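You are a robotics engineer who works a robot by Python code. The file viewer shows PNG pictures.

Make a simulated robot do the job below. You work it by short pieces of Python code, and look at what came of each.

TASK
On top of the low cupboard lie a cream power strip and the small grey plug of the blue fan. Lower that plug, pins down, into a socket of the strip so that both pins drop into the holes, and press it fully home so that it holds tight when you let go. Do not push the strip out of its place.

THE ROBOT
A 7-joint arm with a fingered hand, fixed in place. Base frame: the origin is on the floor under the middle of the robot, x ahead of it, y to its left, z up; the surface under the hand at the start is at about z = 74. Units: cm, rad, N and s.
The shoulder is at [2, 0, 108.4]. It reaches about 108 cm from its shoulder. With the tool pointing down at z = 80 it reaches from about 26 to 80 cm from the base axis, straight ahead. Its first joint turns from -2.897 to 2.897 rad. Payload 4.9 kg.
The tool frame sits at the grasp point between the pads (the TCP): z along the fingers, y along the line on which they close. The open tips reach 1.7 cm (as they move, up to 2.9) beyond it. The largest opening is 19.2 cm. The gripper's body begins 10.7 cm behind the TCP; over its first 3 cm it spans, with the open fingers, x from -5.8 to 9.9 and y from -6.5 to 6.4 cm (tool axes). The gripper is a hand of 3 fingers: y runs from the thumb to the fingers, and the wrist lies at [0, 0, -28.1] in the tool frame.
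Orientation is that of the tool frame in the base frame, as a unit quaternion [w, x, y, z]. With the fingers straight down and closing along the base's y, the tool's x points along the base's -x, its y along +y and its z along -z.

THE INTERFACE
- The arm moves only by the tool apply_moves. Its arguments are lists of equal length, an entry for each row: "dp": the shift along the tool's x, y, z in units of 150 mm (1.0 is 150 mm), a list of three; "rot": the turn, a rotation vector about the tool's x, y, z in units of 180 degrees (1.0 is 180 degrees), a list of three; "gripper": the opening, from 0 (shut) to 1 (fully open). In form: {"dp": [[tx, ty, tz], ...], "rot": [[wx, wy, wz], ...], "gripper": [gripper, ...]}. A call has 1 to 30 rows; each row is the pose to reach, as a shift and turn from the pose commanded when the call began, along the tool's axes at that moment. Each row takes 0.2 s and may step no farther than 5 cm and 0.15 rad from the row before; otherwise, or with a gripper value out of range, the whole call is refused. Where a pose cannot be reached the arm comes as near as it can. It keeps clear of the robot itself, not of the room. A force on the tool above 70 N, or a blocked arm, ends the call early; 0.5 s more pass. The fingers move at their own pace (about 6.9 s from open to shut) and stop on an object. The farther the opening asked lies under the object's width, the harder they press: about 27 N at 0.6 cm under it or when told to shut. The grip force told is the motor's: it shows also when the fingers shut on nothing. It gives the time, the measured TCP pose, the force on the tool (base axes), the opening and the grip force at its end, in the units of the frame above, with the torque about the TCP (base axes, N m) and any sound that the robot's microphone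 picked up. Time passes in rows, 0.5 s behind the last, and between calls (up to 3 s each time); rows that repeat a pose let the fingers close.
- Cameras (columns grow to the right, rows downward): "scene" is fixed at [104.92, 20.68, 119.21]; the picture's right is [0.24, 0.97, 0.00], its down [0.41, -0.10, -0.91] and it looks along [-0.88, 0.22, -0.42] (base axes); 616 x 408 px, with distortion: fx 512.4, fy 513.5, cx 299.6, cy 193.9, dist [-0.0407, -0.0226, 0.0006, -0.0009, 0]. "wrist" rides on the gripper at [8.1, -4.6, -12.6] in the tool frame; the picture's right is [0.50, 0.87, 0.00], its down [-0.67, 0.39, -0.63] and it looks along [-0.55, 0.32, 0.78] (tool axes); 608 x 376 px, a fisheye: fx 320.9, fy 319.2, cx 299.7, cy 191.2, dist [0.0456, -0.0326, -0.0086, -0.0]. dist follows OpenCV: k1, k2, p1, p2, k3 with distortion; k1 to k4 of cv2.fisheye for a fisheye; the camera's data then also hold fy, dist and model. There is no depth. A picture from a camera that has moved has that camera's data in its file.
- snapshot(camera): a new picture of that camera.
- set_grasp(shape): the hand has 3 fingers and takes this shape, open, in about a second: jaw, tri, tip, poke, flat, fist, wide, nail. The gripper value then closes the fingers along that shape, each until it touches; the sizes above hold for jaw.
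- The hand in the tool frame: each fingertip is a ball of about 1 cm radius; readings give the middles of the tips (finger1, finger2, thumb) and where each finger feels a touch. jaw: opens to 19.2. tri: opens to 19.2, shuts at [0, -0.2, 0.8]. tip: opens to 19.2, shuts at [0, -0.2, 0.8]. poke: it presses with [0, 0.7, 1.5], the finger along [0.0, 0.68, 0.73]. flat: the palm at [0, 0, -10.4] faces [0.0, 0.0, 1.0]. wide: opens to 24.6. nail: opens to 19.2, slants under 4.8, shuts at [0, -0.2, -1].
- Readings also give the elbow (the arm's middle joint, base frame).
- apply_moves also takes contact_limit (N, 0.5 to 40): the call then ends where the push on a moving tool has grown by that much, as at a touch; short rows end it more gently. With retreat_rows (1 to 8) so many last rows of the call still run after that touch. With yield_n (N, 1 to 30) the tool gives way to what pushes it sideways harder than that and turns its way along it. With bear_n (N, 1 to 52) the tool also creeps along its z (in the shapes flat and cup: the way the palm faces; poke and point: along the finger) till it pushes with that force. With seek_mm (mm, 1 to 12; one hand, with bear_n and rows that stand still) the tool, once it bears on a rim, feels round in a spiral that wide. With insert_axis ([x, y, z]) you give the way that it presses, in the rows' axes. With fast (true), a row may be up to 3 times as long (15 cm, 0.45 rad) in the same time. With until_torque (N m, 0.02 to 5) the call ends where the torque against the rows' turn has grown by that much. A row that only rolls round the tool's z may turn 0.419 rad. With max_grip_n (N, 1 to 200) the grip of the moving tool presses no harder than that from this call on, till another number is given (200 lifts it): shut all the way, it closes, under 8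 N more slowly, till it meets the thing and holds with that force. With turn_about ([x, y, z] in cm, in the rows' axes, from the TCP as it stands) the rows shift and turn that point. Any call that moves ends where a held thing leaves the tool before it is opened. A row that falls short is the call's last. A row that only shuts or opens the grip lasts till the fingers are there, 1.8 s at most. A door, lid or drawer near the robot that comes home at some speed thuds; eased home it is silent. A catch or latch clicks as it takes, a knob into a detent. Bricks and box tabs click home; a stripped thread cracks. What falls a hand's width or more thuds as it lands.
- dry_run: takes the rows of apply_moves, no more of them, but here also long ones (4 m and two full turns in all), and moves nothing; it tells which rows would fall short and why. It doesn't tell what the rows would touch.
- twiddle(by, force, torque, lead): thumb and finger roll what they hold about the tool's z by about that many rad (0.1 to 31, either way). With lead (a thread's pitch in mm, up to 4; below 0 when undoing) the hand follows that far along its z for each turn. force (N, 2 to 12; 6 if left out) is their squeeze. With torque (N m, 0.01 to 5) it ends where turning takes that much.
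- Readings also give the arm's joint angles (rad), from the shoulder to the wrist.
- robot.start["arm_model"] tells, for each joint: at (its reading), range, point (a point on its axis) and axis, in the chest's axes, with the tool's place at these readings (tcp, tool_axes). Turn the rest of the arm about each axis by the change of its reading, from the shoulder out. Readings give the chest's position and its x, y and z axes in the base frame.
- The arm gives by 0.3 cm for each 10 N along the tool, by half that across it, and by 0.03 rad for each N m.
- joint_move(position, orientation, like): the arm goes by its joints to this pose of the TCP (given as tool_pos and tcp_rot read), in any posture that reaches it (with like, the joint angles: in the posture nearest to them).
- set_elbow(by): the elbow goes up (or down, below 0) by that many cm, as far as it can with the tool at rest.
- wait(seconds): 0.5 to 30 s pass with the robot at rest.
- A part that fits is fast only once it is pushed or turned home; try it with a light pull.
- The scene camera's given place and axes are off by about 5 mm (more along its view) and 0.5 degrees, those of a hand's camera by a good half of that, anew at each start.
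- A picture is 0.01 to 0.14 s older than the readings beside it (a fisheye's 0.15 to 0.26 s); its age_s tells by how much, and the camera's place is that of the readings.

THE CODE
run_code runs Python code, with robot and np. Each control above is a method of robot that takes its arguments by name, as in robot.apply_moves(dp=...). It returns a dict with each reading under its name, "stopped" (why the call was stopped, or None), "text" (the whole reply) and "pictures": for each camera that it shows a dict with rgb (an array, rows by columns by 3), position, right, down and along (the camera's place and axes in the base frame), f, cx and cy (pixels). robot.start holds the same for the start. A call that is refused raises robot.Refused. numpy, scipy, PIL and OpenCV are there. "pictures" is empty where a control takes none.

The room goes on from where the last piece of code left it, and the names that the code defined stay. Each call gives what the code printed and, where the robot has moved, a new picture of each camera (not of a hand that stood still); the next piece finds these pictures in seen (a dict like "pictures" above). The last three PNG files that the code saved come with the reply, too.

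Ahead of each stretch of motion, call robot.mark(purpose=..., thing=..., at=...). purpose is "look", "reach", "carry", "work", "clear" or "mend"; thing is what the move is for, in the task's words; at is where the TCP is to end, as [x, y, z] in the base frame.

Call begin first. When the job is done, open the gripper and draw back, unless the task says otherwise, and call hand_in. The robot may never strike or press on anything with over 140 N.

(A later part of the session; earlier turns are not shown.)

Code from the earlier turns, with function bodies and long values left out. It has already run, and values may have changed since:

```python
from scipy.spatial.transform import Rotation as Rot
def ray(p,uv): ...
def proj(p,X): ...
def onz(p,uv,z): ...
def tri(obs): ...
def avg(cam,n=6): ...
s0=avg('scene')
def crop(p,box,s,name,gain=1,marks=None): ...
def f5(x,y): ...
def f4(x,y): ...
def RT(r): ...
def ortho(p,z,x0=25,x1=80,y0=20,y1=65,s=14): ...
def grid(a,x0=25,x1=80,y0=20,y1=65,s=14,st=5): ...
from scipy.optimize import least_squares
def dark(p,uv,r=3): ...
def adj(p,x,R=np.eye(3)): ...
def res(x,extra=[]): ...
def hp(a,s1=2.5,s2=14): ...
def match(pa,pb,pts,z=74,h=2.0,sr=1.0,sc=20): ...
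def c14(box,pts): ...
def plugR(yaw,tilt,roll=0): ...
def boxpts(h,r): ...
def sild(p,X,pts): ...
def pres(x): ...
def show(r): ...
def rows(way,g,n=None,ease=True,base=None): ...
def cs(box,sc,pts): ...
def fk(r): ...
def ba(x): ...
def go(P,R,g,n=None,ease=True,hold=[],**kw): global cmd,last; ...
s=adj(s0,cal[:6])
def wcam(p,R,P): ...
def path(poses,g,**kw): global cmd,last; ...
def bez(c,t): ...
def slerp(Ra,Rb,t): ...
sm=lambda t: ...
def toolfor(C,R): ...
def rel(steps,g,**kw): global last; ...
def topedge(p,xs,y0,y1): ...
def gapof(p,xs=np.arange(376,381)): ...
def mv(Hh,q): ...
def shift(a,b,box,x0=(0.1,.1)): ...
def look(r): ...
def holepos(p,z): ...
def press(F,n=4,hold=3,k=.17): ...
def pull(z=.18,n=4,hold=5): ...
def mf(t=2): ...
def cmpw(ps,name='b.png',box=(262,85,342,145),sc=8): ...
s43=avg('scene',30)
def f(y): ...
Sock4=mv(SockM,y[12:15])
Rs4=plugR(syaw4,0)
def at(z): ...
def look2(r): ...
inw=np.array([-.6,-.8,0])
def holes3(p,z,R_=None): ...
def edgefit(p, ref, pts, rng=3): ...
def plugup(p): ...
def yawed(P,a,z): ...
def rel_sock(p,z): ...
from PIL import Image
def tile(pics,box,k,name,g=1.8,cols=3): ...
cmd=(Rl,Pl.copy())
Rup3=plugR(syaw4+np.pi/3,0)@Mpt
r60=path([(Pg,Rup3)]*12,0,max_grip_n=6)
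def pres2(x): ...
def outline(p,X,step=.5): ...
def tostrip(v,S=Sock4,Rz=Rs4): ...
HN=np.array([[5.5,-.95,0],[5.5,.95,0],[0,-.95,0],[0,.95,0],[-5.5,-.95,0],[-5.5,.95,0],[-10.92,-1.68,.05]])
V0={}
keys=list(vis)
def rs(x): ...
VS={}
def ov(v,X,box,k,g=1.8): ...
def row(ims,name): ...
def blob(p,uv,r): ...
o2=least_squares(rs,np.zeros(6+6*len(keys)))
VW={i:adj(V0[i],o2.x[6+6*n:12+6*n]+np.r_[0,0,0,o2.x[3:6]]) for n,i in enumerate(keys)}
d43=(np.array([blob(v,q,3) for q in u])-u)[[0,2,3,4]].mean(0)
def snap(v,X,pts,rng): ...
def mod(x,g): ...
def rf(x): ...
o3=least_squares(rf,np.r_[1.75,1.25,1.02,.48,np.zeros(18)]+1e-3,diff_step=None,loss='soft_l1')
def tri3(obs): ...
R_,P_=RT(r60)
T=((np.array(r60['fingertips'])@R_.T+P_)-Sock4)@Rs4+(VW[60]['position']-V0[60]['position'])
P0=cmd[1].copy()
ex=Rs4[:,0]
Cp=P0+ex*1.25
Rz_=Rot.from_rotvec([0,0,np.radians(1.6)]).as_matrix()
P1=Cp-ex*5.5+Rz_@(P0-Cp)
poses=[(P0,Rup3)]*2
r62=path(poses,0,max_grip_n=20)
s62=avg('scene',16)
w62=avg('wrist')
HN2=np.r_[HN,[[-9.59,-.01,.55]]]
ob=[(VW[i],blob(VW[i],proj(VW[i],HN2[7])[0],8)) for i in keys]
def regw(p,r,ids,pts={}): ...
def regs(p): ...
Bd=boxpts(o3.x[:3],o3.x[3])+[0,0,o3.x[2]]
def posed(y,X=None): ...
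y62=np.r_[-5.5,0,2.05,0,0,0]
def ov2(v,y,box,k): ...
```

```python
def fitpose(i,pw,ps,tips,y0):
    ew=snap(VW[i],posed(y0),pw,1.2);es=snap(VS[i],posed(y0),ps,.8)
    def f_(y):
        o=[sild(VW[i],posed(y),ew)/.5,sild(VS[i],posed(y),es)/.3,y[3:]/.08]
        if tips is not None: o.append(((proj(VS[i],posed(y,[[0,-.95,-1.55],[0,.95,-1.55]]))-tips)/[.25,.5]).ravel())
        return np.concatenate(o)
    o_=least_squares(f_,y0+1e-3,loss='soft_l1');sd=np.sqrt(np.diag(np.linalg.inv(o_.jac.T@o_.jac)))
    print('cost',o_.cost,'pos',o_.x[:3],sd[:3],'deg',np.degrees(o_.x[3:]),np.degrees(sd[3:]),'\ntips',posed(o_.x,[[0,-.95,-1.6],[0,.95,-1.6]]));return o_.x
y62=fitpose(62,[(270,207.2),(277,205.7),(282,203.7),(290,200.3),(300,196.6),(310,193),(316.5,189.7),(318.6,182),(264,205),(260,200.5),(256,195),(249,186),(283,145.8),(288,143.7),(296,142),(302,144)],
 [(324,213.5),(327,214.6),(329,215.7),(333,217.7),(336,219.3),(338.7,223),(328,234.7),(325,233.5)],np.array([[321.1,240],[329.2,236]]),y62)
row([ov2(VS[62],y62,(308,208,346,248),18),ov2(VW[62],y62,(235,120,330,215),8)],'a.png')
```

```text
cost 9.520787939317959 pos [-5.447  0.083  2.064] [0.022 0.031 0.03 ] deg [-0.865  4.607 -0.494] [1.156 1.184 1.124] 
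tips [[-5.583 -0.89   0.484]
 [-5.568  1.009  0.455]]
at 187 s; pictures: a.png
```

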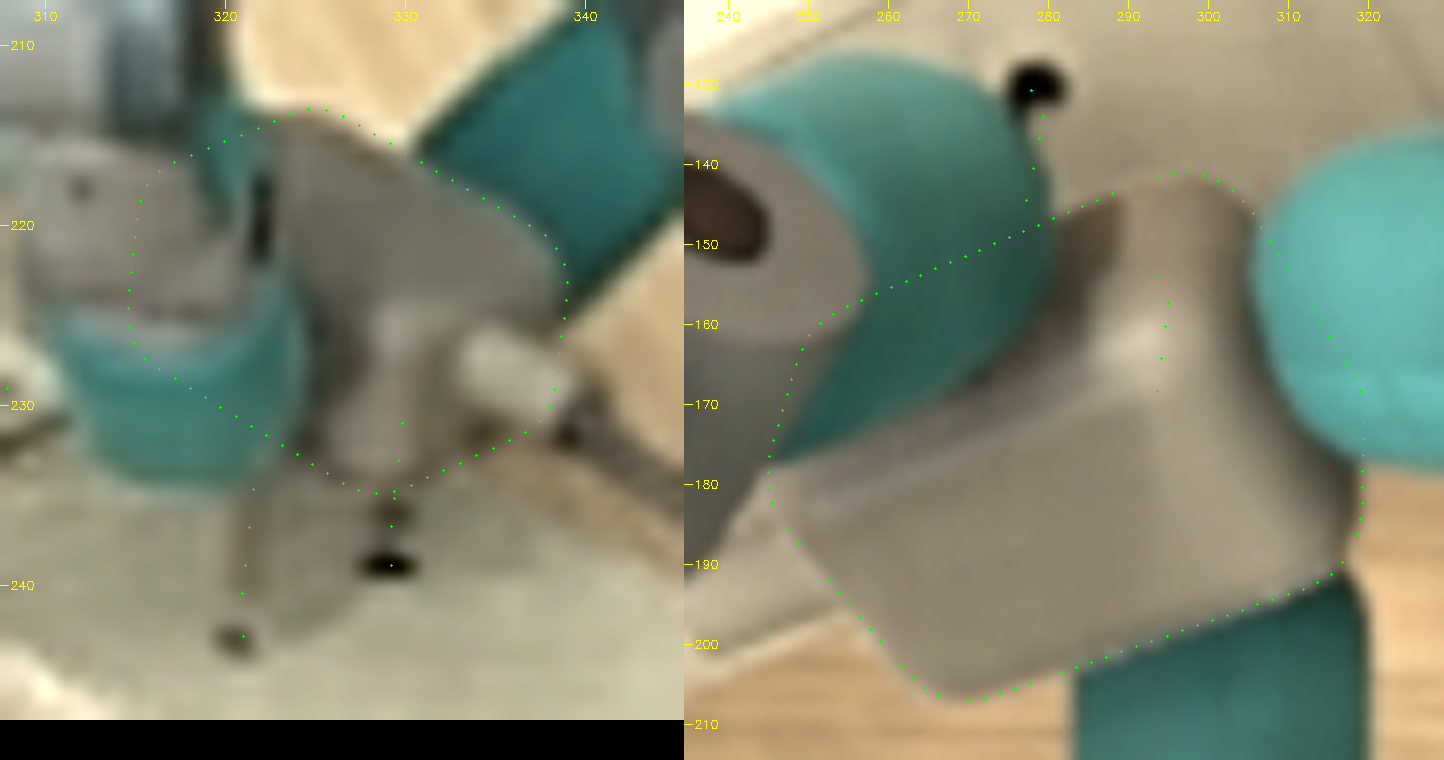

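```python
def corrected(r,y,target,frac=.9):
    """command pose that puts the plug upright with its tips' middle at target (strip axes)"""
    R_,P_=RT(r);Rc,Pc=cmd
    tip=posed(y,[[0,0,-1.6]])[0]
    tcp=(P_-Sock4)@Rs4+[.12,.02,.05]
    dR=Rot.from_rotvec(-y[3:]*frac).as_matrix()
    new=np.array(target)+dR@(tcp-tip)
    return Pc+Rs4@(new-tcp),Rs4@dR@Rs4.T@Rc
R0,P0=cmd[0].copy(),cmd[1].copy()
Ph,Rl=corrected(r62,y62,[-5.505,-.015,.2]);print(P0,Ph)
Pz0=Ph+[0,0,-1.7]
robot.mark(purpose="mend",thing="grey plug into the next socket of the strip",at=Pz0.tolist())
def mixR(Ra,Rb,a): return Ra@Rot.from_rotvec(Rot.from_matrix(Ra.T@Rb).as_rotvec()*a).as_matrix()
poses=[(P0+(Ph-P0)*a,mixR(R0,Rl,a)) for a in(.35,.75,1)]+[(Ph+[0,0,z],Rl) for z in(-.08,-.18,-.3,-.45,-.65,-.9,-1.15,-1.35)]
r63=path(poses,0,contact_limit=4)
s63=avg('scene',16);w63=avg('wrist');VW[63]=regw(w63,r63,[6]);VS[63]=regs(s63)
y=np.r_[-5.5,0,2.06+RT(r63)[1][2]-RT(r62)[1][2]+.09,0,0,0]
row([ov2(VS[63],y,(300,208,346,248),16),ov2(VW[63],y,(235,100,390,215),5)],'a.png')
```

```text
[34.418 44.064 80.95 ] [34.323 43.866 80.59 ]
every row is in reach
fingertips at the last pose, as now bent (base frame): [[33.3, 43.1, 78.4], [34.4, 46.0, 78.4], [36.3, 42.6, 78.4]]
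t: 189.1
tool_pos: [34.28, 43.79, 80.17]
tcp_rot: [0.038, -0.496, 0.867, 0.007]
ft_force: [0.2, 0.1, 0.8]
moment: [-0.01, 0.01, -0.02]
opening: 2.61
grip_force: 19.5
shape: jaw
fingertips: [[1.05, 0.56, 0.57], [-1.93, 1.15, 0.79], [0.08, -2.33, 0.72]]
touch: [[0.51, 0.32, 0.59], [-1.66, 0.58, 0.69], [-0.45, -1.77, 0.72]]
joint angles: [-1.075, 0.283, 0.459, 1.658, -0.044, 0.668, -1.503]
elbow: [11.66, 17.97, 136.12]
joints allow a turn about the tool's z of: [4.363, -1.396]
chest position: [0.02, -0.02, 108.42]
chest axes: [[1.0, 0.0, 0.0], [0.0, 1.0, -0.0001], [0.0, 0.0001, 1.0]]
stopped in row 8: the force on the tool changed by as much as was asked; the commanded pose now lies on the row's line, as far along as the tool got
reg [ 0.062 -0.045 -0.001 -0.    -0.    -0.   ] [-0.006 -0.002]
at 189 s; pictures: scene, wrist, a.png
```

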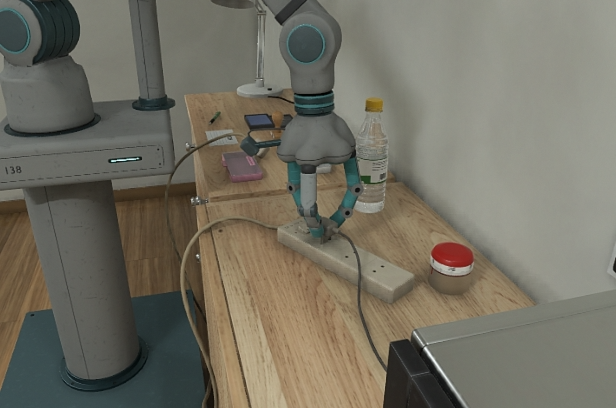

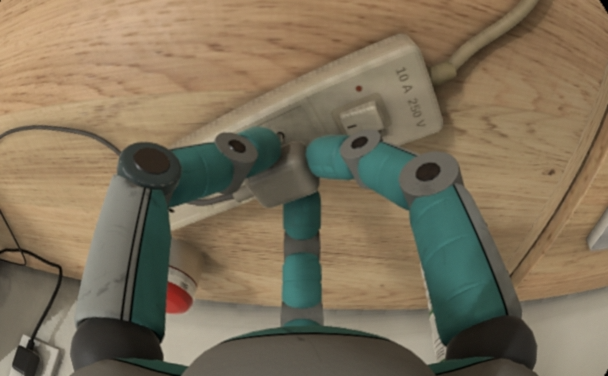

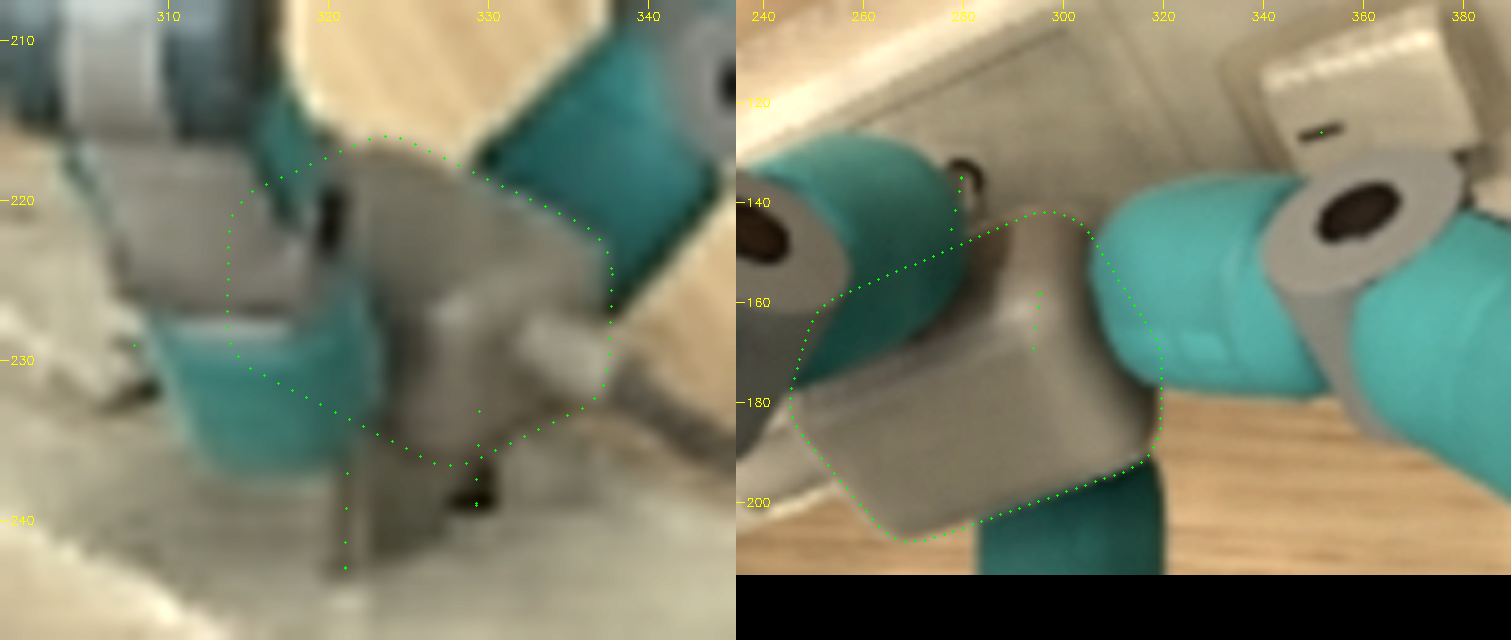

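```python
VW[63]=regw(w63,r63,[6,7],{7:blob(w63,(351.5,125.5),6)})
y63=fitpose(63,[(270,206.7),(277,205.2),(282,203.3),(290,200),(300,196.4),(310,193),(316.5,189.7),(318.6,182),(264,204.7),(260,200.2),(256,194.7),(249,185.7),(283,145.8),(288,143.7),(296,142),(302,144)],
 [(323,216.3),(326,217.3),(328,218.2),(332,220.2),(335,222),(337.3,225.5),(327.5,236.3)],None,y)
def circ(c,r): t=np.linspace(0,2*np.pi,24);return np.array(c)+np.c_[np.cos(t),np.sin(t),0*t]*r
crop(w63,(268,124,294,150),30,'a.png',2,proj(VW[63],circ(HN[4],.25)))
crop(w62,(266,119,292,145),30,'b.png',2,proj(VW[62],circ(HN[4],.25)))
crop(s63,(314,230,336,248),36,'c.png',2,proj(VS[63],np.r_[circ(HN[4],.25),circ(HN[5],.25)]))
```

```text
reg [ 0.061 -0.043 -0.01  -0.    -0.     0.   ] [-0.048  0.051  0.043 -0.058]
cost 7.242095411573407 pos [-5.46   0.004  1.624] [0.033 0.07  0.036] deg [ 1.592 -2.435 -2.971] [2.875 1.503 1.365] 
tips [[-5.439 -0.901 -0.002]
 [-5.342  0.995  0.053]]
at 189 s; pictures: a.png, b.png, c.png
```

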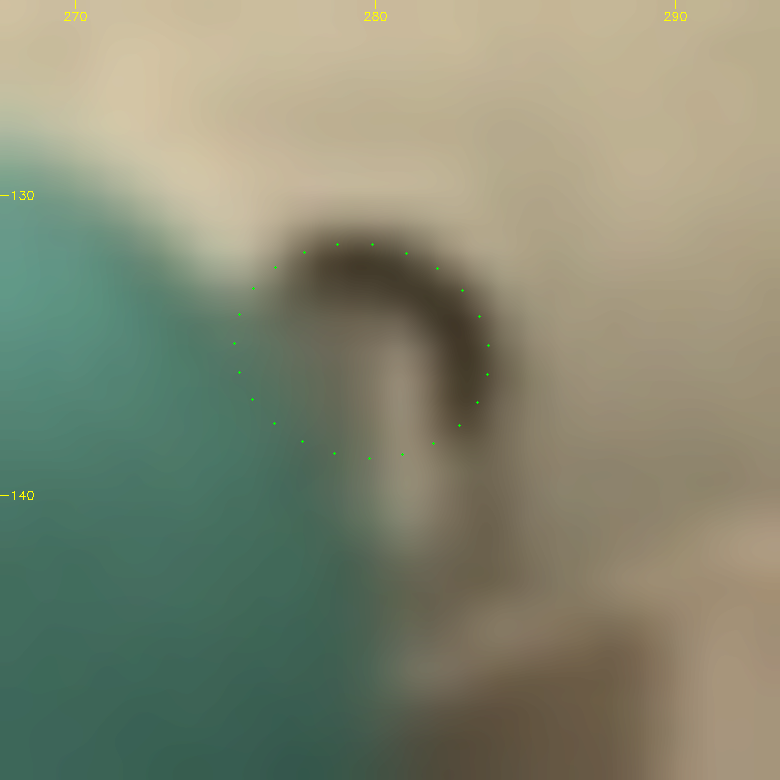

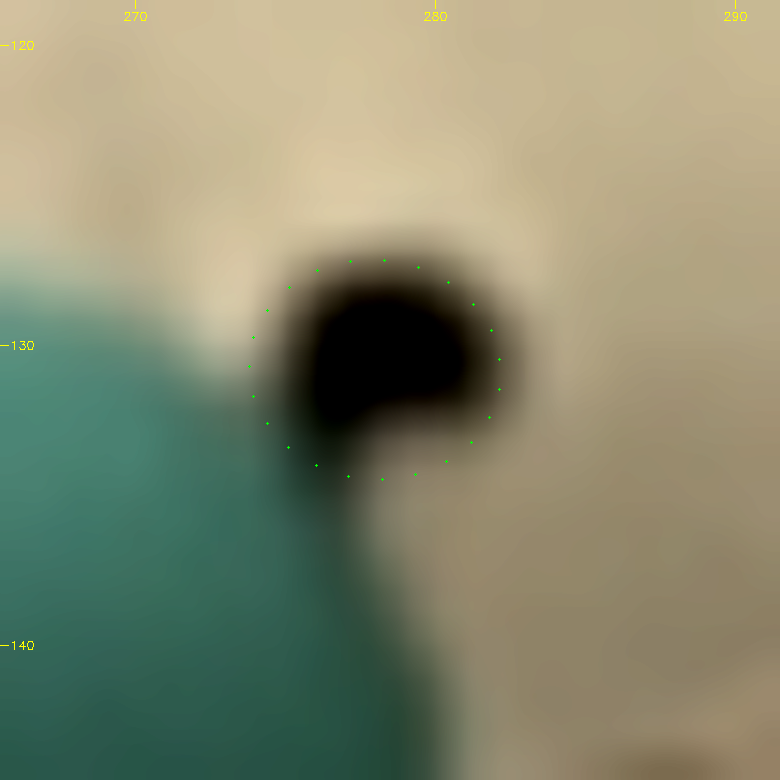

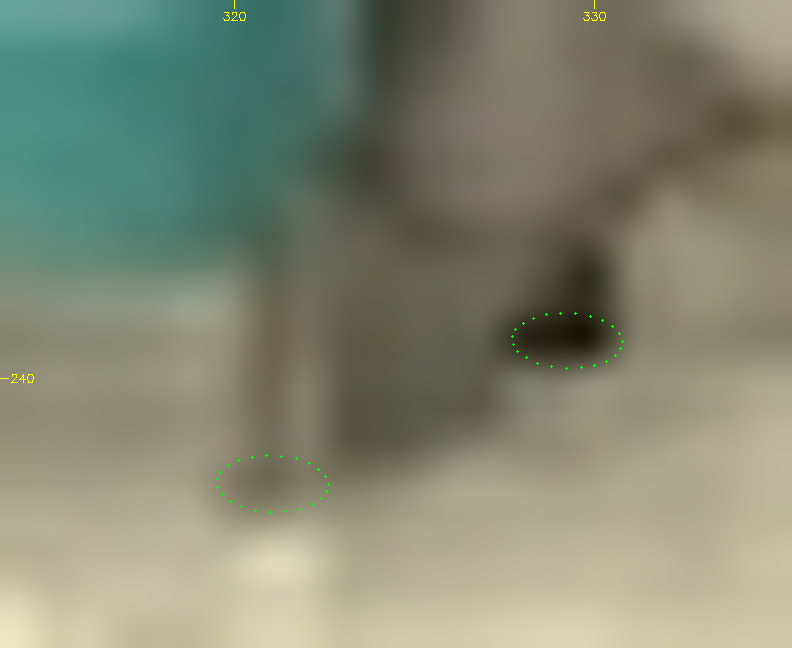

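```python
Pl=Ph.copy();Pl[2]=80.32;cmd=(Rl,Pl.copy());R0=Rl.copy()
dRz=Rot.from_rotvec([0,0,np.radians(1.0)]).as_matrix();Rl=dRz@R0
d_=Rs4@np.array([-.07,-.015,0])+(dRz@(-1.45*ex)+1.45*ex);Pz0=Pz0+d_
poses=[(Pl+d_*a+[0,0,z],mixR(R0,Rl,a)) for a,z in [(.4,.05),(.9,.05),(1,0),(1,-.08),(1,-.19),(1,-.35),(1,-.55),(1,-.8),(1,-1.02),(1,-1.15)]]
r64=path(poses,0,contact_limit=5)
s64=avg('scene',16);w64=avg('wrist');VW[64]=regw(w64,r64,[6]);VS[64]=regs(s64)
y=np.r_[-5.5,0,1.65+RT(r64)[1][2]-RT(r63)[1][2],0,0,0]
row([ov2(VS[64],y,(296,208,346,252),15),ov2(VW[64],y,(235,100,390,215),5)],'a.png')
```

```text
every row is in reach
fingertips at the last pose, as now bent (base frame): [[33.2, 43.0, 78.3], [34.3, 45.9, 78.4], [36.3, 42.6, 78.4]]
t: 191.4
tool_pos: [34.3, 43.77, 79.68]
tcp_rot: [0.037, -0.506, 0.862, 0.008]
ft_force: [0.1, -0.4, -1.7]
moment: [-0.02, 0.02, -0.01]
opening: 2.54
grip_force: 20.0
shape: jaw
fingertips: [[1.05, 0.56, 0.57], [-1.93, 1.15, 0.79], [0.08, -2.33, 0.72]]
touch: [[0.63, 0.23, 0.62], [-1.6, 0.49, 0.76], [-0.42, -1.78, 0.73]]
joint angles: [-1.073, 0.29, 0.464, 1.656, -0.04, 0.66, -1.529]
elbow: [11.92, 17.88, 136.22]
joints allow a turn about the tool's z of: [4.538, -1.396]
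chest position: [0.02, -0.02, 108.42]
chest axes: [[1.0, 0.0, 0.0], [0.0, 1.0, -0.0001], [0.0, 0.0001, 1.0]]
stopped in row 9: the force on the tool changed by as much as was asked; the commanded pose now lies on the row's line, as far along as the tool got
reg [-0.006 -0.061 -0.003 -0.     0.    -0.   ] [-0.002 -0.005]
at 191 s; pictures: scene, wrist, a.png
```

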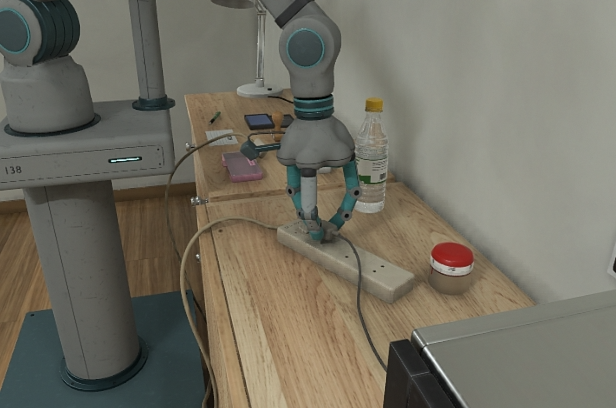

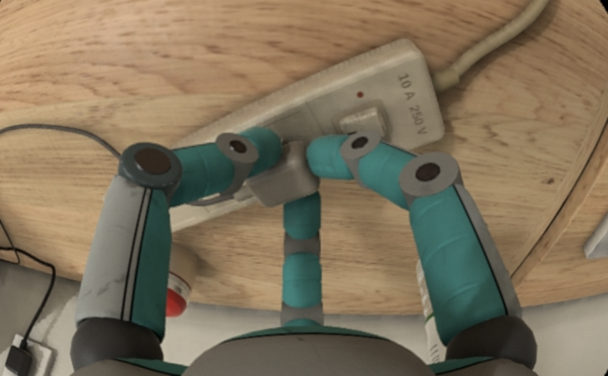

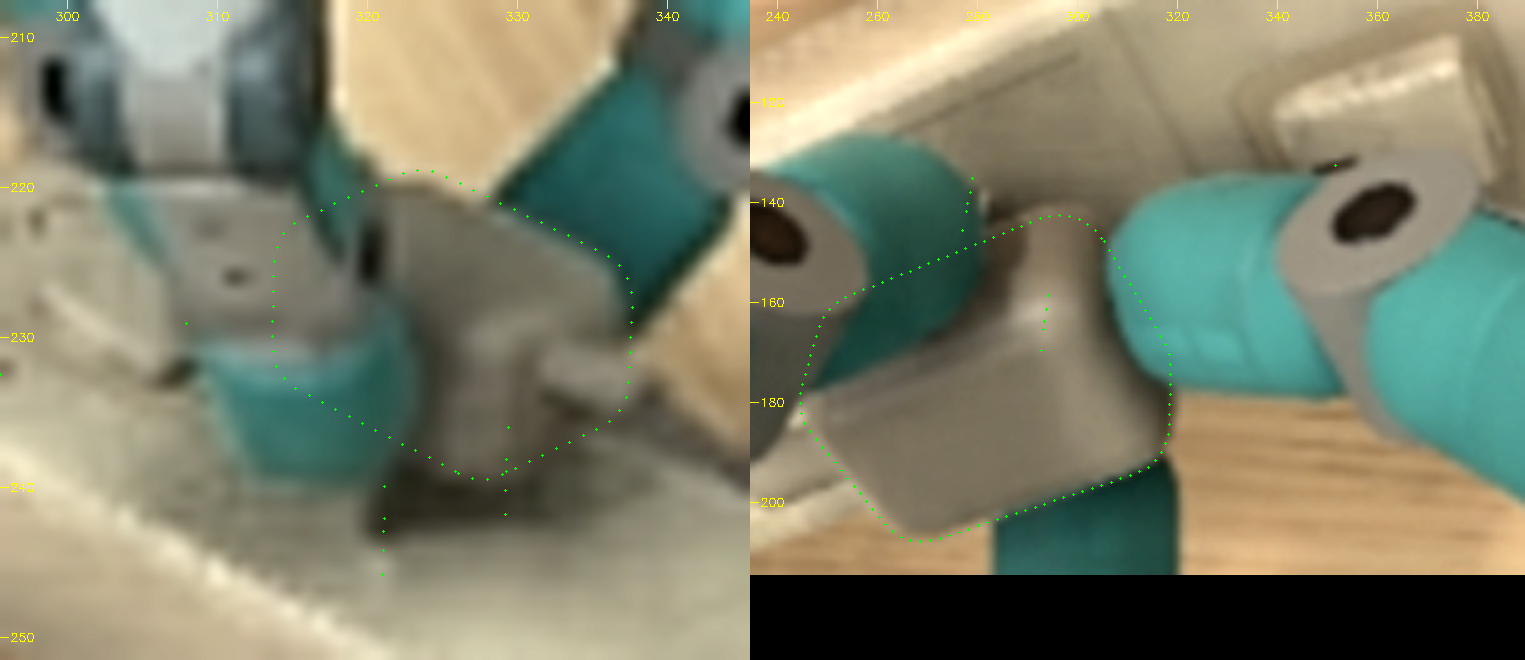

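```python
Pl=Pz0.copy();Pl[2]=79.78;cmd=(Rl,Pl.copy());Pz0[2]=78.78
robot.mark(purpose="work",thing="grey plug, pressed fully home",at=Pz0.tolist())
r65=path([(Pl+[0,0,z],Rl) for z in(-.15,-.4,-.62,-.75,-.75,-.75,-.75)],0)
def look3(i):
    r=globals()[f'r{i}'];a=avg('scene',16);b=avg('wrist');globals()[f's{i}']=a;globals()[f'w{i}']=b
    VW[i]=regw(b,r,[6]);VS[i]=regs(a);y=np.r_[-5.5,0,.1,0,0,0];R_,P_=RT(r)
    print('cmd',cmd[1],'tips',((np.array(r['fingertips'])@R_.T+P_)-Sock4)@Rs4+[.1,0,.05],'strip',shift(s43,a,(278,222,298,240)),shift(s43,a,(396,268,418,300)))
    row([ov2(VS[i],y,(296,208,346,252),15),ov2(VW[i],y,(235,100,390,215),5)],'a.png')
look3(65)
```

```text
every row is in reach
fingertips at the last pose, as now bent (base frame): [[33.2, 43.0, 78.2], [34.3, 45.9, 78.3], [36.3, 42.6, 78.3]]
t: 192.9
tool_pos: [34.18, 43.75, 79.29]
tcp_rot: [0.039, -0.507, 0.861, 0.008]
ft_force: [-1.4, -1.5, 5.6]
mean force: [-1.97, -1.61, 6.42]
moment: [-0.03, -0.01, -0.03]
opening: 2.55
grip_force: 20.1
shape: jaw
fingertips: [[1.08, 0.71, 0.62], [-1.93, 1.15, 0.79], [0.08, -2.33, 0.72]]
touch: [[0.56, 0.36, 0.62], [-1.61, 0.6, 0.67], [-0.4, -1.76, 0.76]]
joint angles: [-1.073, 0.295, 0.468, 1.655, -0.044, 0.649, -1.525]
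elbow: [11.62, 18.25, 135.82]
joints allow a turn about the tool's z of: [4.538, -1.396]
chest position: [0.02, -0.03, 108.42]
chest axes: [[1.0, 0.0, 0.0], [0.0, 1.0, 0.0], [0.0, 0.0, 1.0]]
reg [ 0.112 -0.042 -0.001 -0.    -0.    -0.   ] [-0.01  0.  ]
cmd [34.28  43.798 79.03 ] tips [[-8.249 -0.13   1.869]
 [-5.968  1.889  1.915]
 [-5.745 -2.124  1.923]] strip [-0.383  0.122] [-0.212 -0.227]
at 193 s; pictures: scene, wrist, a.png
```

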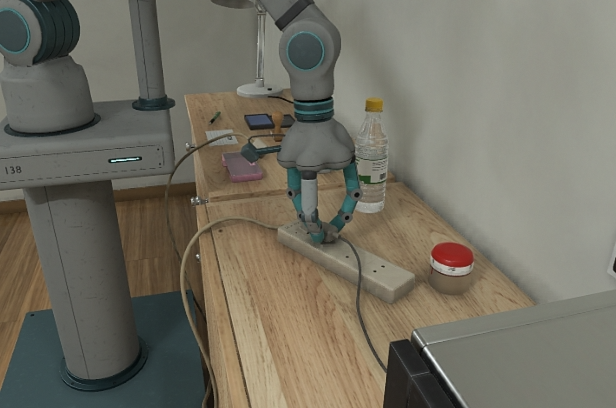

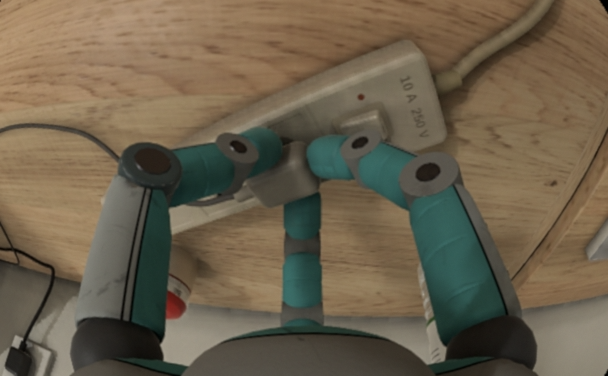

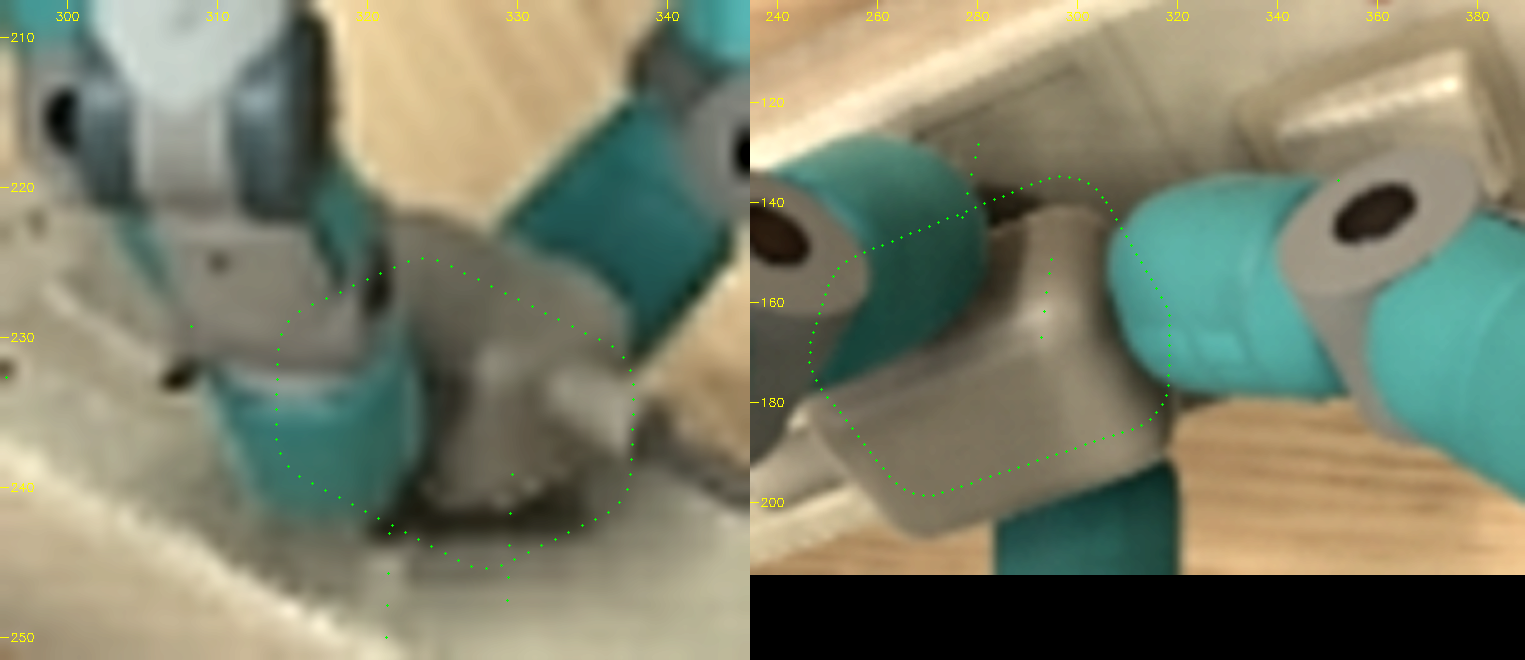

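```python
P0=cmd[1].copy()
poses=[]
for z,k in [(78.85,.1),(78.6,.14),(78.3,.17),(78.0,.22),(77.78,.28),(77.65,.32),(77.65,.32),(77.65,.32),(77.65,.32)]:
    P=Pz0+inw*k;P[2]=z;poses.append((P,Rl))
r66=path(poses,0);look3(66)
```

```text
every row is in reach
fingertips at the last pose, as now bent (base frame): [[33.0, 42.8, 76.9], [34.1, 45.6, 77.0], [36.1, 42.3, 76.9]]
t: 194.8
tool_pos: [34.31, 43.78, 78.4]
tcp_rot: [0.044, -0.507, 0.861, 0.01]
ft_force: [-0.7, -1.9, 16.6]
mean force: [-1.03, -0.41, 16.6]
moment: [-0.01, -0.12, -0.07]
opening: 2.63
grip_force: 20.3
shape: jaw
fingertips: [[1.11, 0.67, 0.46], [-1.89, 1.2, 0.66], [0.0, -2.27, 0.63]]
touch: [[0.56, 0.26, 0.65], [-1.59, 0.6, 0.72], [-0.27, -1.7, 0.72]]
joint angles: [-1.075, 0.3, 0.476, 1.658, -0.049, 0.621, -1.52]
elbow: [12.03, 18.29, 135.78]
joints allow a turn about the tool's z of: [4.538, -1.396]
chest position: [0.01, -0.04, 108.42]
chest axes: [[1.0, 0.0, 0.0001], [0.0, 1.0, 0.0001], [-0.0001, -0.0001, 1.0]]
heard: snap
reg [ 0.     0.105  0.005  0.    -0.     0.   ] [0.003 0.008]
cmd [34.088 43.542 77.65 ] tips [[-8.13  -0.215  1.125]
 [-5.905  1.875  1.169]
 [-5.583 -2.064  1.132]] strip [-0.395  0.192] [-0.169 -0.2  ]
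at 195 s; pictures: scene, wrist, a.png
```

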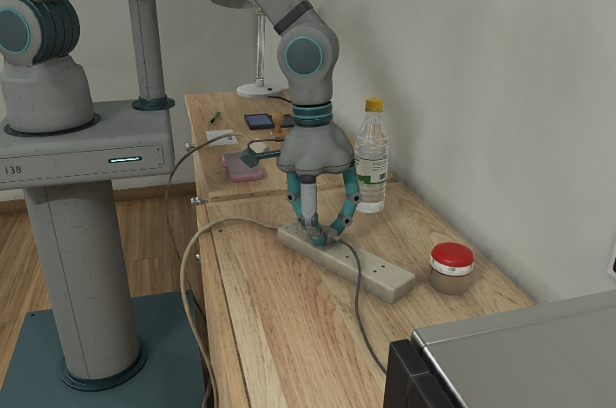

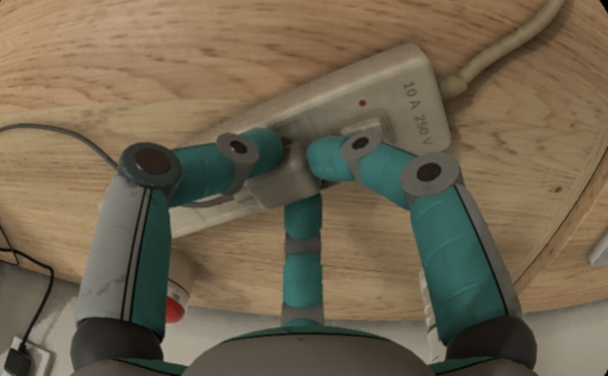

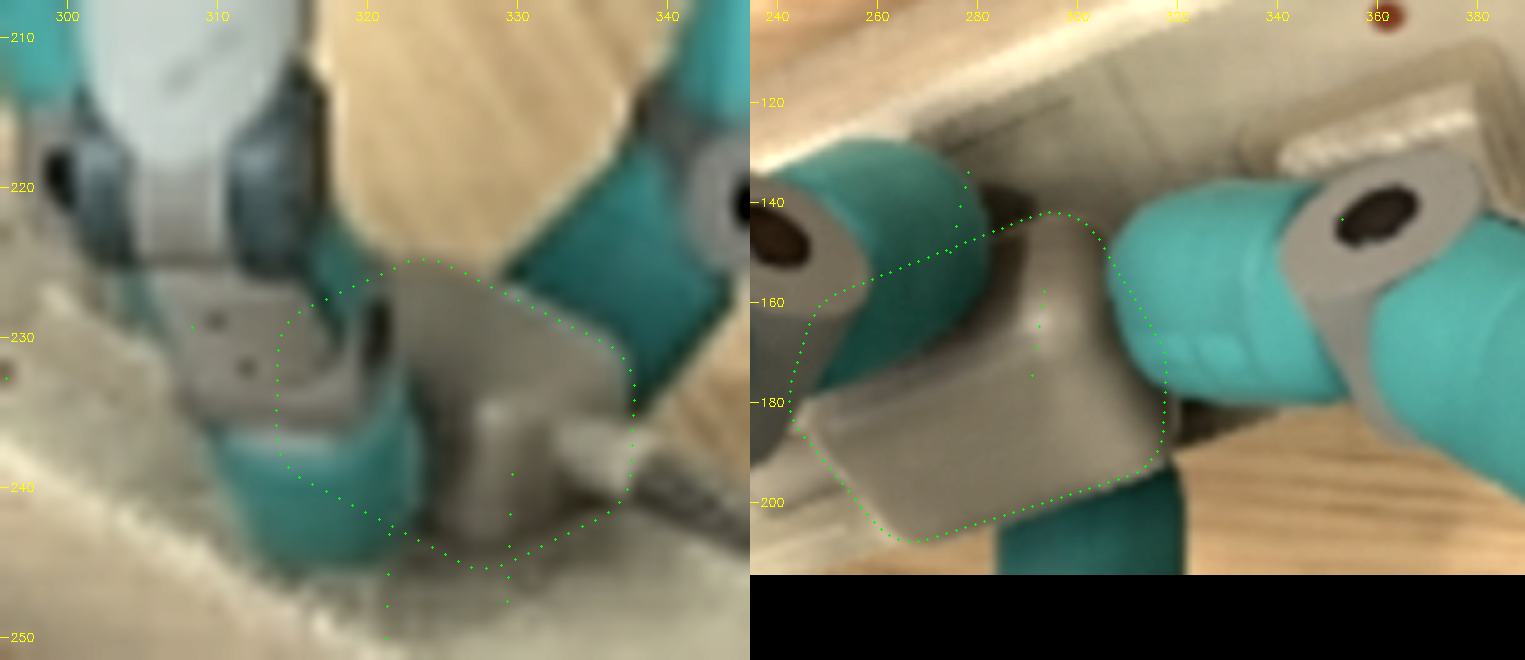

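```python
robot.mark(purpose="work",thing="grey plug, light pull to check that it holds",at=[Pz0[0],Pz0[1],78.7])
poses=[]
for z,k in [(77.78,.29),(78.05,.22),(78.35,.14),(78.6,.07),(78.76,.03),(78.83,.01),(78.83,.01),(78.83,.01),(78.83,.01),(78.83,.01)]:
    P=Pz0+inw*k;P[2]=z;poses.append((P,Rl))
r67=path(poses,0);look3(67)
print('plug',shift(s66,s67,(327,228,345,246)),'hand',shift(s66,s67,(285,130,350,180)))
```

```text
every row is in reach
fingertips at the last pose, as now bent (base frame): [[33.1, 43.1, 78.1], [34.2, 45.9, 78.1], [36.3, 42.5, 78.2]]
t: 196.9
tool_pos: [34.28, 43.54, 78.69]
tcp_rot: [0.037, -0.506, 0.862, 0.008]
ft_force: [0.1, -0.9, -1.3]
mean force: [0.05, -0.29, -1.1]
moment: [-0.04, 0.0, -0.04]
opening: 2.61
grip_force: 20.1
shape: jaw
fingertips: [[1.08, 0.69, 0.62], [-1.86, 1.13, 0.75], [0.04, -2.35, 0.68]]
touch: [[0.61, 0.3, 0.58], [-1.58, 0.6, 0.7], [-0.37, -1.72, 0.74]]
joint angles: [-1.073, 0.304, 0.473, 1.651, -0.044, 0.642, -1.527]
elbow: [12.13, 18.63, 135.87]
joints allow a turn about the tool's z of: [4.538, -1.396]
chest position: [0.02, -0.02, 108.42]
chest axes: [[1.0, 0.0, 0.0], [0.0, 1.0, -0.0001], [0.0, 0.0001, 1.0]]
reg [ 0.142  0.257  0.013  0.    -0.    -0.   ] [-0.002  0.025]
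cmd [34.274 43.79  78.83 ] tips [[-8.25  -0.376  1.275]
 [-6.025  1.598  1.346]
 [-5.721 -2.356  1.361]] strip [-1.653  0.266] [-0.746 -0.395]
plug [-1.108  0.289] hand [ 0.062 -0.28 ]
at 197 s; pictures: scene, wrist, a.png
```

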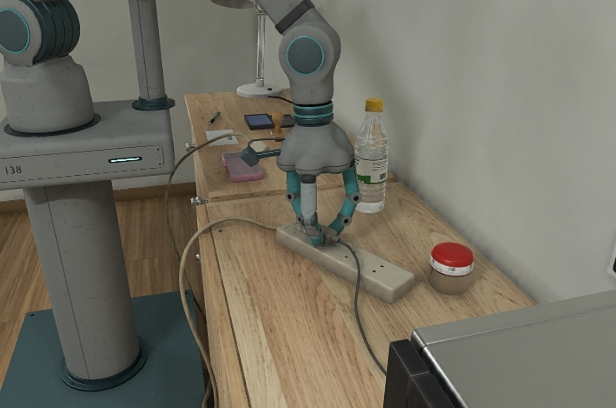

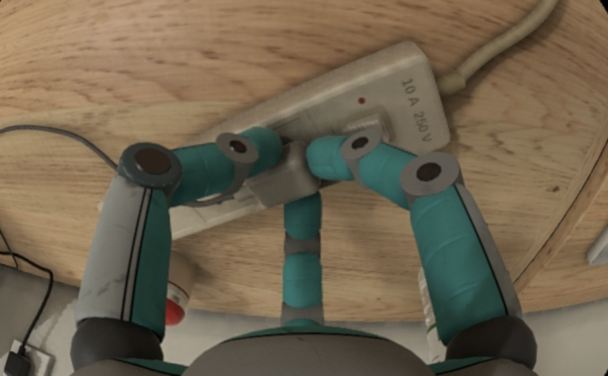

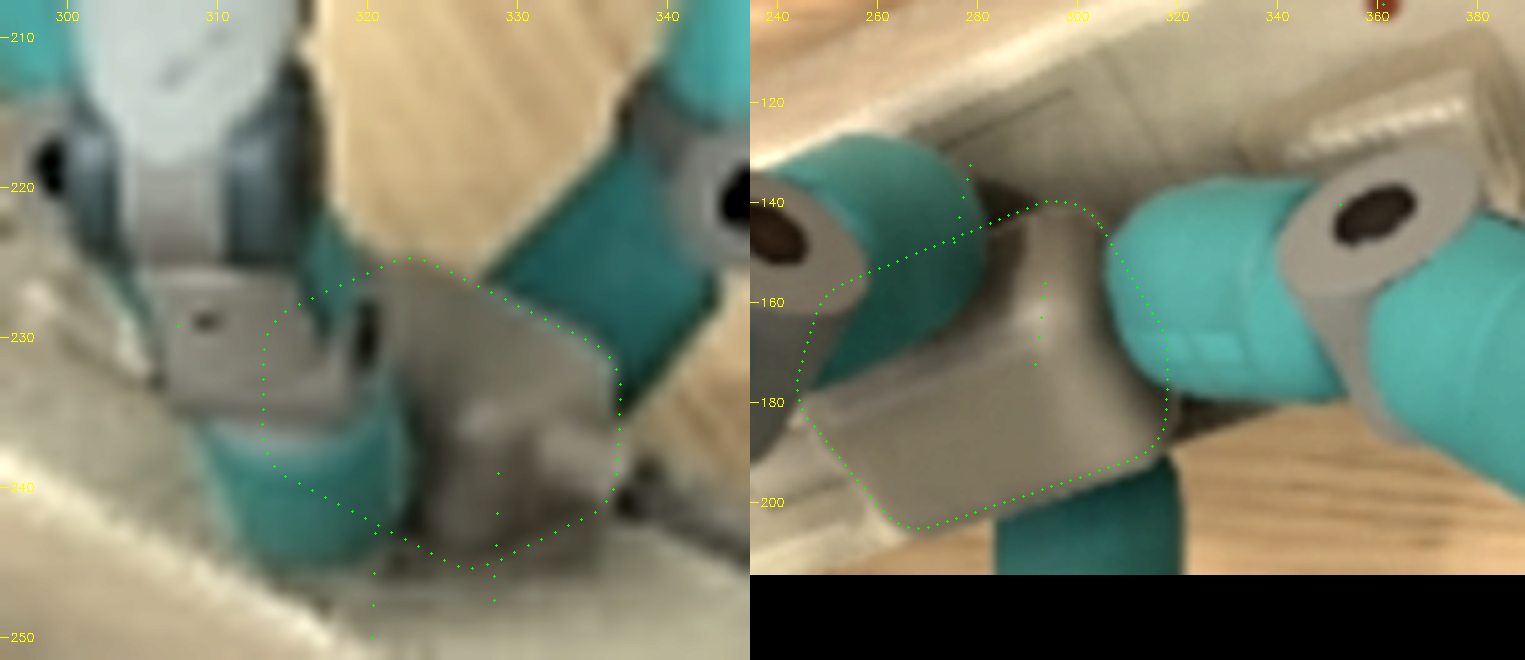

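```python
def stripmove(p):
    out=[]
    for box,u in [((278,222,298,240),(286,229)),((384,278,418,302),(400,288))]:
        d=shift(s0,p,box,(-.5,.1));out.append((d,(onz(s,np.array(u)+d,76.5)-onz(s,np.array(u,float),76.5))[:2]))
    return out
for i in (43,58,62,66,67): print(i,stripmove(globals()[f's{i}']))
tile([('s0',s0),('s67',s67)],(270,205,425,310),5,'a.png',g=1.5,cols=2)
```

```text
43 [(array([-0.16 ,  0.182]), array([ 0.055, -0.042])), (array([0.408, 0.284]), array([0.078, 0.026]))]
58 [(array([-0.388,  0.131]), array([ 0.028, -0.075])), (array([ 0.02 , -0.039]), array([-0.008,  0.007]))]
62 [(array([-0.804, -0.028]), array([-0.044, -0.131])), (array([-0.432, -0.287]), array([-0.079, -0.03 ]))]
66 [(array([-0.548,  0.389]), array([ 0.109, -0.123])), (array([ 0.032, -0.053]), array([-0.01,  0.01]))]
67 [(array([-1.733,  0.51 ]), array([ 0.1  , -0.328])), (array([-0.44 , -0.369]), array([-0.098, -0.022]))]
at 197 s; pictures: a.png
```

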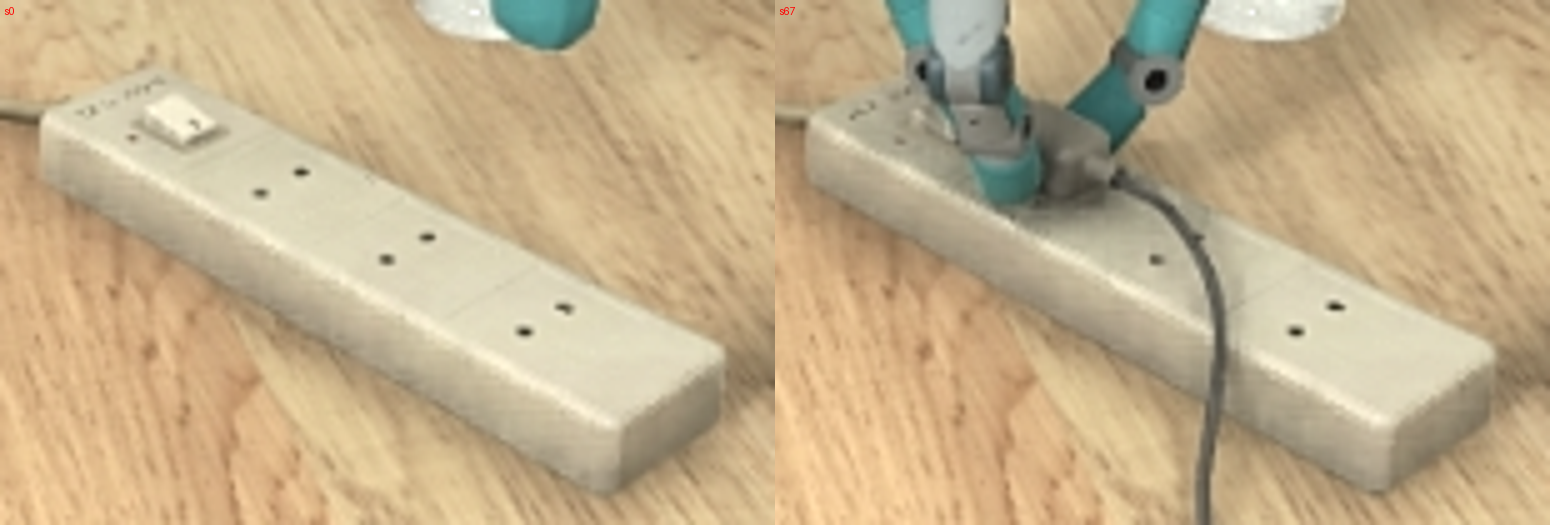

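```python
P0=cmd[1].copy();d_=np.array([0,.12,.11])
r68=path([(P0+d_*a,Rl) for a in(.35,.8,1,1,1,1)],0);look3(68)
print('plug',shift(s67,s68,(327,228,345,246)),stripmove(s68))
print('lamp in wrist',[blob(p,(361.5,102),8) for p in(w66,w67,w68)])
```

```text
every row is in reach
fingertips at the last pose, as now bent (base frame): [[33.2, 43.1, 78.1], [34.3, 46.0, 78.2], [36.3, 42.7, 78.2]]
t: 198.2
tool_pos: [34.19, 43.75, 78.74]
tcp_rot: [0.037, -0.506, 0.862, 0.008]
ft_force: [-0.8, -0.3, -2.1]
mean force: [-0.34, 0.11, -2.37]
moment: [-0.04, 0.02, 0.0]
opening: 2.6
grip_force: 19.7
shape: jaw
fingertips: [[1.08, 0.69, 0.62], [-1.86, 1.13, 0.75], [0.04, -2.35, 0.68]]
touch: [[0.66, 0.32, 0.6], [-1.61, 0.52, 0.7], [-0.31, -1.67, 0.68]]
joint angles: [-1.073, 0.305, 0.471, 1.648, -0.042, 0.646, -1.527]
elbow: [12.13, 18.63, 135.87]
joints allow a turn about the tool's z of: [4.538, -1.396]
chest position: [0.03, -0.02, 108.42]
chest axes: [[1.0, 0.0, -0.0001], [0.0, 1.0, -0.0001], [0.0001, 0.0001, 1.0]]
reg [ 0.129  0.002  0.001  0.    -0.    -0.   ] [-0.009  0.004]
cmd [34.274 43.91  78.94 ] tips [[-8.232 -0.148  1.325]
 [-6.007  1.826  1.396]
 [-5.702 -2.128  1.411]] strip [-0.966 -0.293] [-0.196 -0.319]
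plug [ 0.792 -0.364] [(array([-1.056, -0.078]), array([-0.072, -0.168])), (array([ 0.059, -0.206]), array([-0.043,  0.029]))]
lamp in wrist [array([362.073, 102.708]), array([361.214, 100.286]), array([361.455, 100.419])]
at 198 s; pictures: scene, wrist, a.png
```

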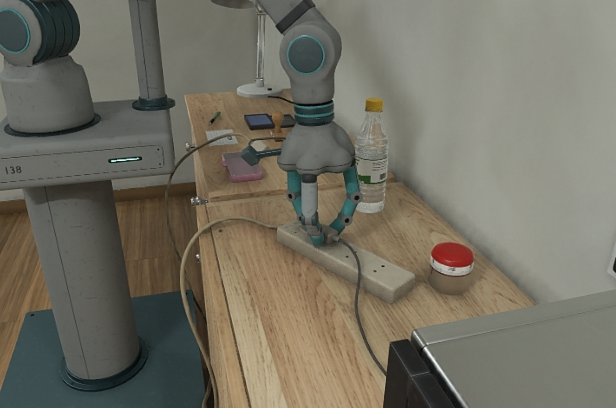

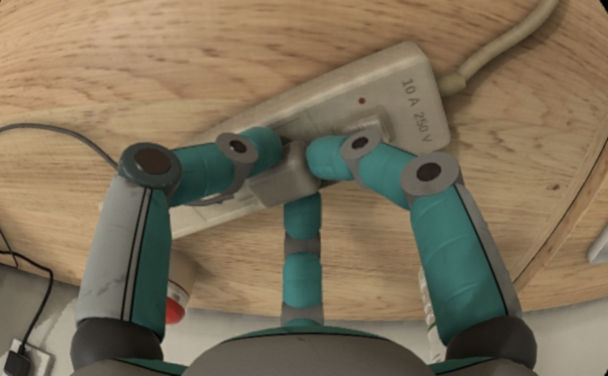

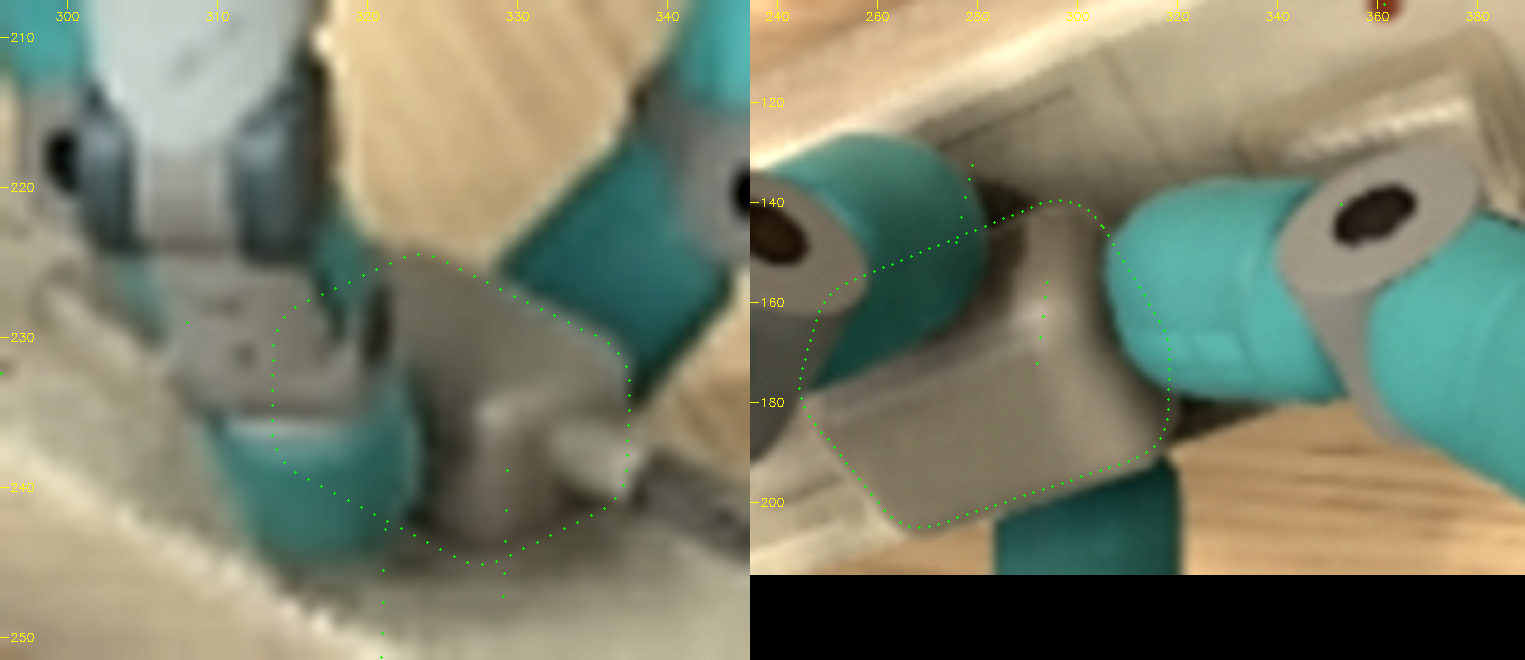

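```python
P0=cmd[1].copy();Pend=np.array([35.0,42.0,91.0])
robot.mark(purpose="clear",thing="grey plug",at=Pend.tolist())
r69=path([(P0+[0,0,z],Rl) for z in(-.07,-.13,-.14)],0,max_grip_n=1)
look3(69);print(stripmove(s69))
```

```text
every row is in reach
fingertips at the last pose, as now bent (base frame): [[33.2, 43.1, 78.0], [34.3, 46.0, 78.1], [36.3, 42.7, 78.1]]
t: 199.3
tool_pos: [34.3, 43.83, 78.68]
tcp_rot: [0.038, -0.506, 0.862, 0.008]
ft_force: [-2.2, -0.1, 1.7]
moment: [-0.04, 0.02, 0.01]
opening: 2.55
grip_force: 2.1
shape: jaw
fingertips: [[1.28, 0.64, 0.72], [-1.94, 1.22, 0.81], [0.0, -2.49, 0.74]]
touch: [[1.04, 0.23, 1.33], [-1.62, 0.53, 0.78], [-0.39, -1.8, 0.7]]
joint angles: [-1.075, 0.305, 0.471, 1.648, -0.042, 0.644, -1.527]
elbow: [12.13, 18.63, 135.87]
joints allow a turn about the tool's z of: [4.538, -1.396]
chest position: [0.02, -0.02, 108.42]
chest axes: [[1.0, 0.0, 0.0], [0.0, 1.0, -0.0001], [0.0, 0.0001, 1.0]]
reg [ 0.004  0.051  0.002  0.    -0.     0.   ] [0.001 0.004]
cmd [34.274 43.91  78.8  ] tips [[-8.229 -0.278  1.149]
 [-5.849  1.965  1.282]
 [-5.452 -2.203  1.3  ]] strip [-0.86   0.135] [-0.276 -0.437]
[(array([-0.99,  0.34]), array([ 0.074, -0.192])), (array([-0.053, -0.296]), array([-0.067,  0.023]))]
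at 199 s; pictures: scene, wrist, a.png
```

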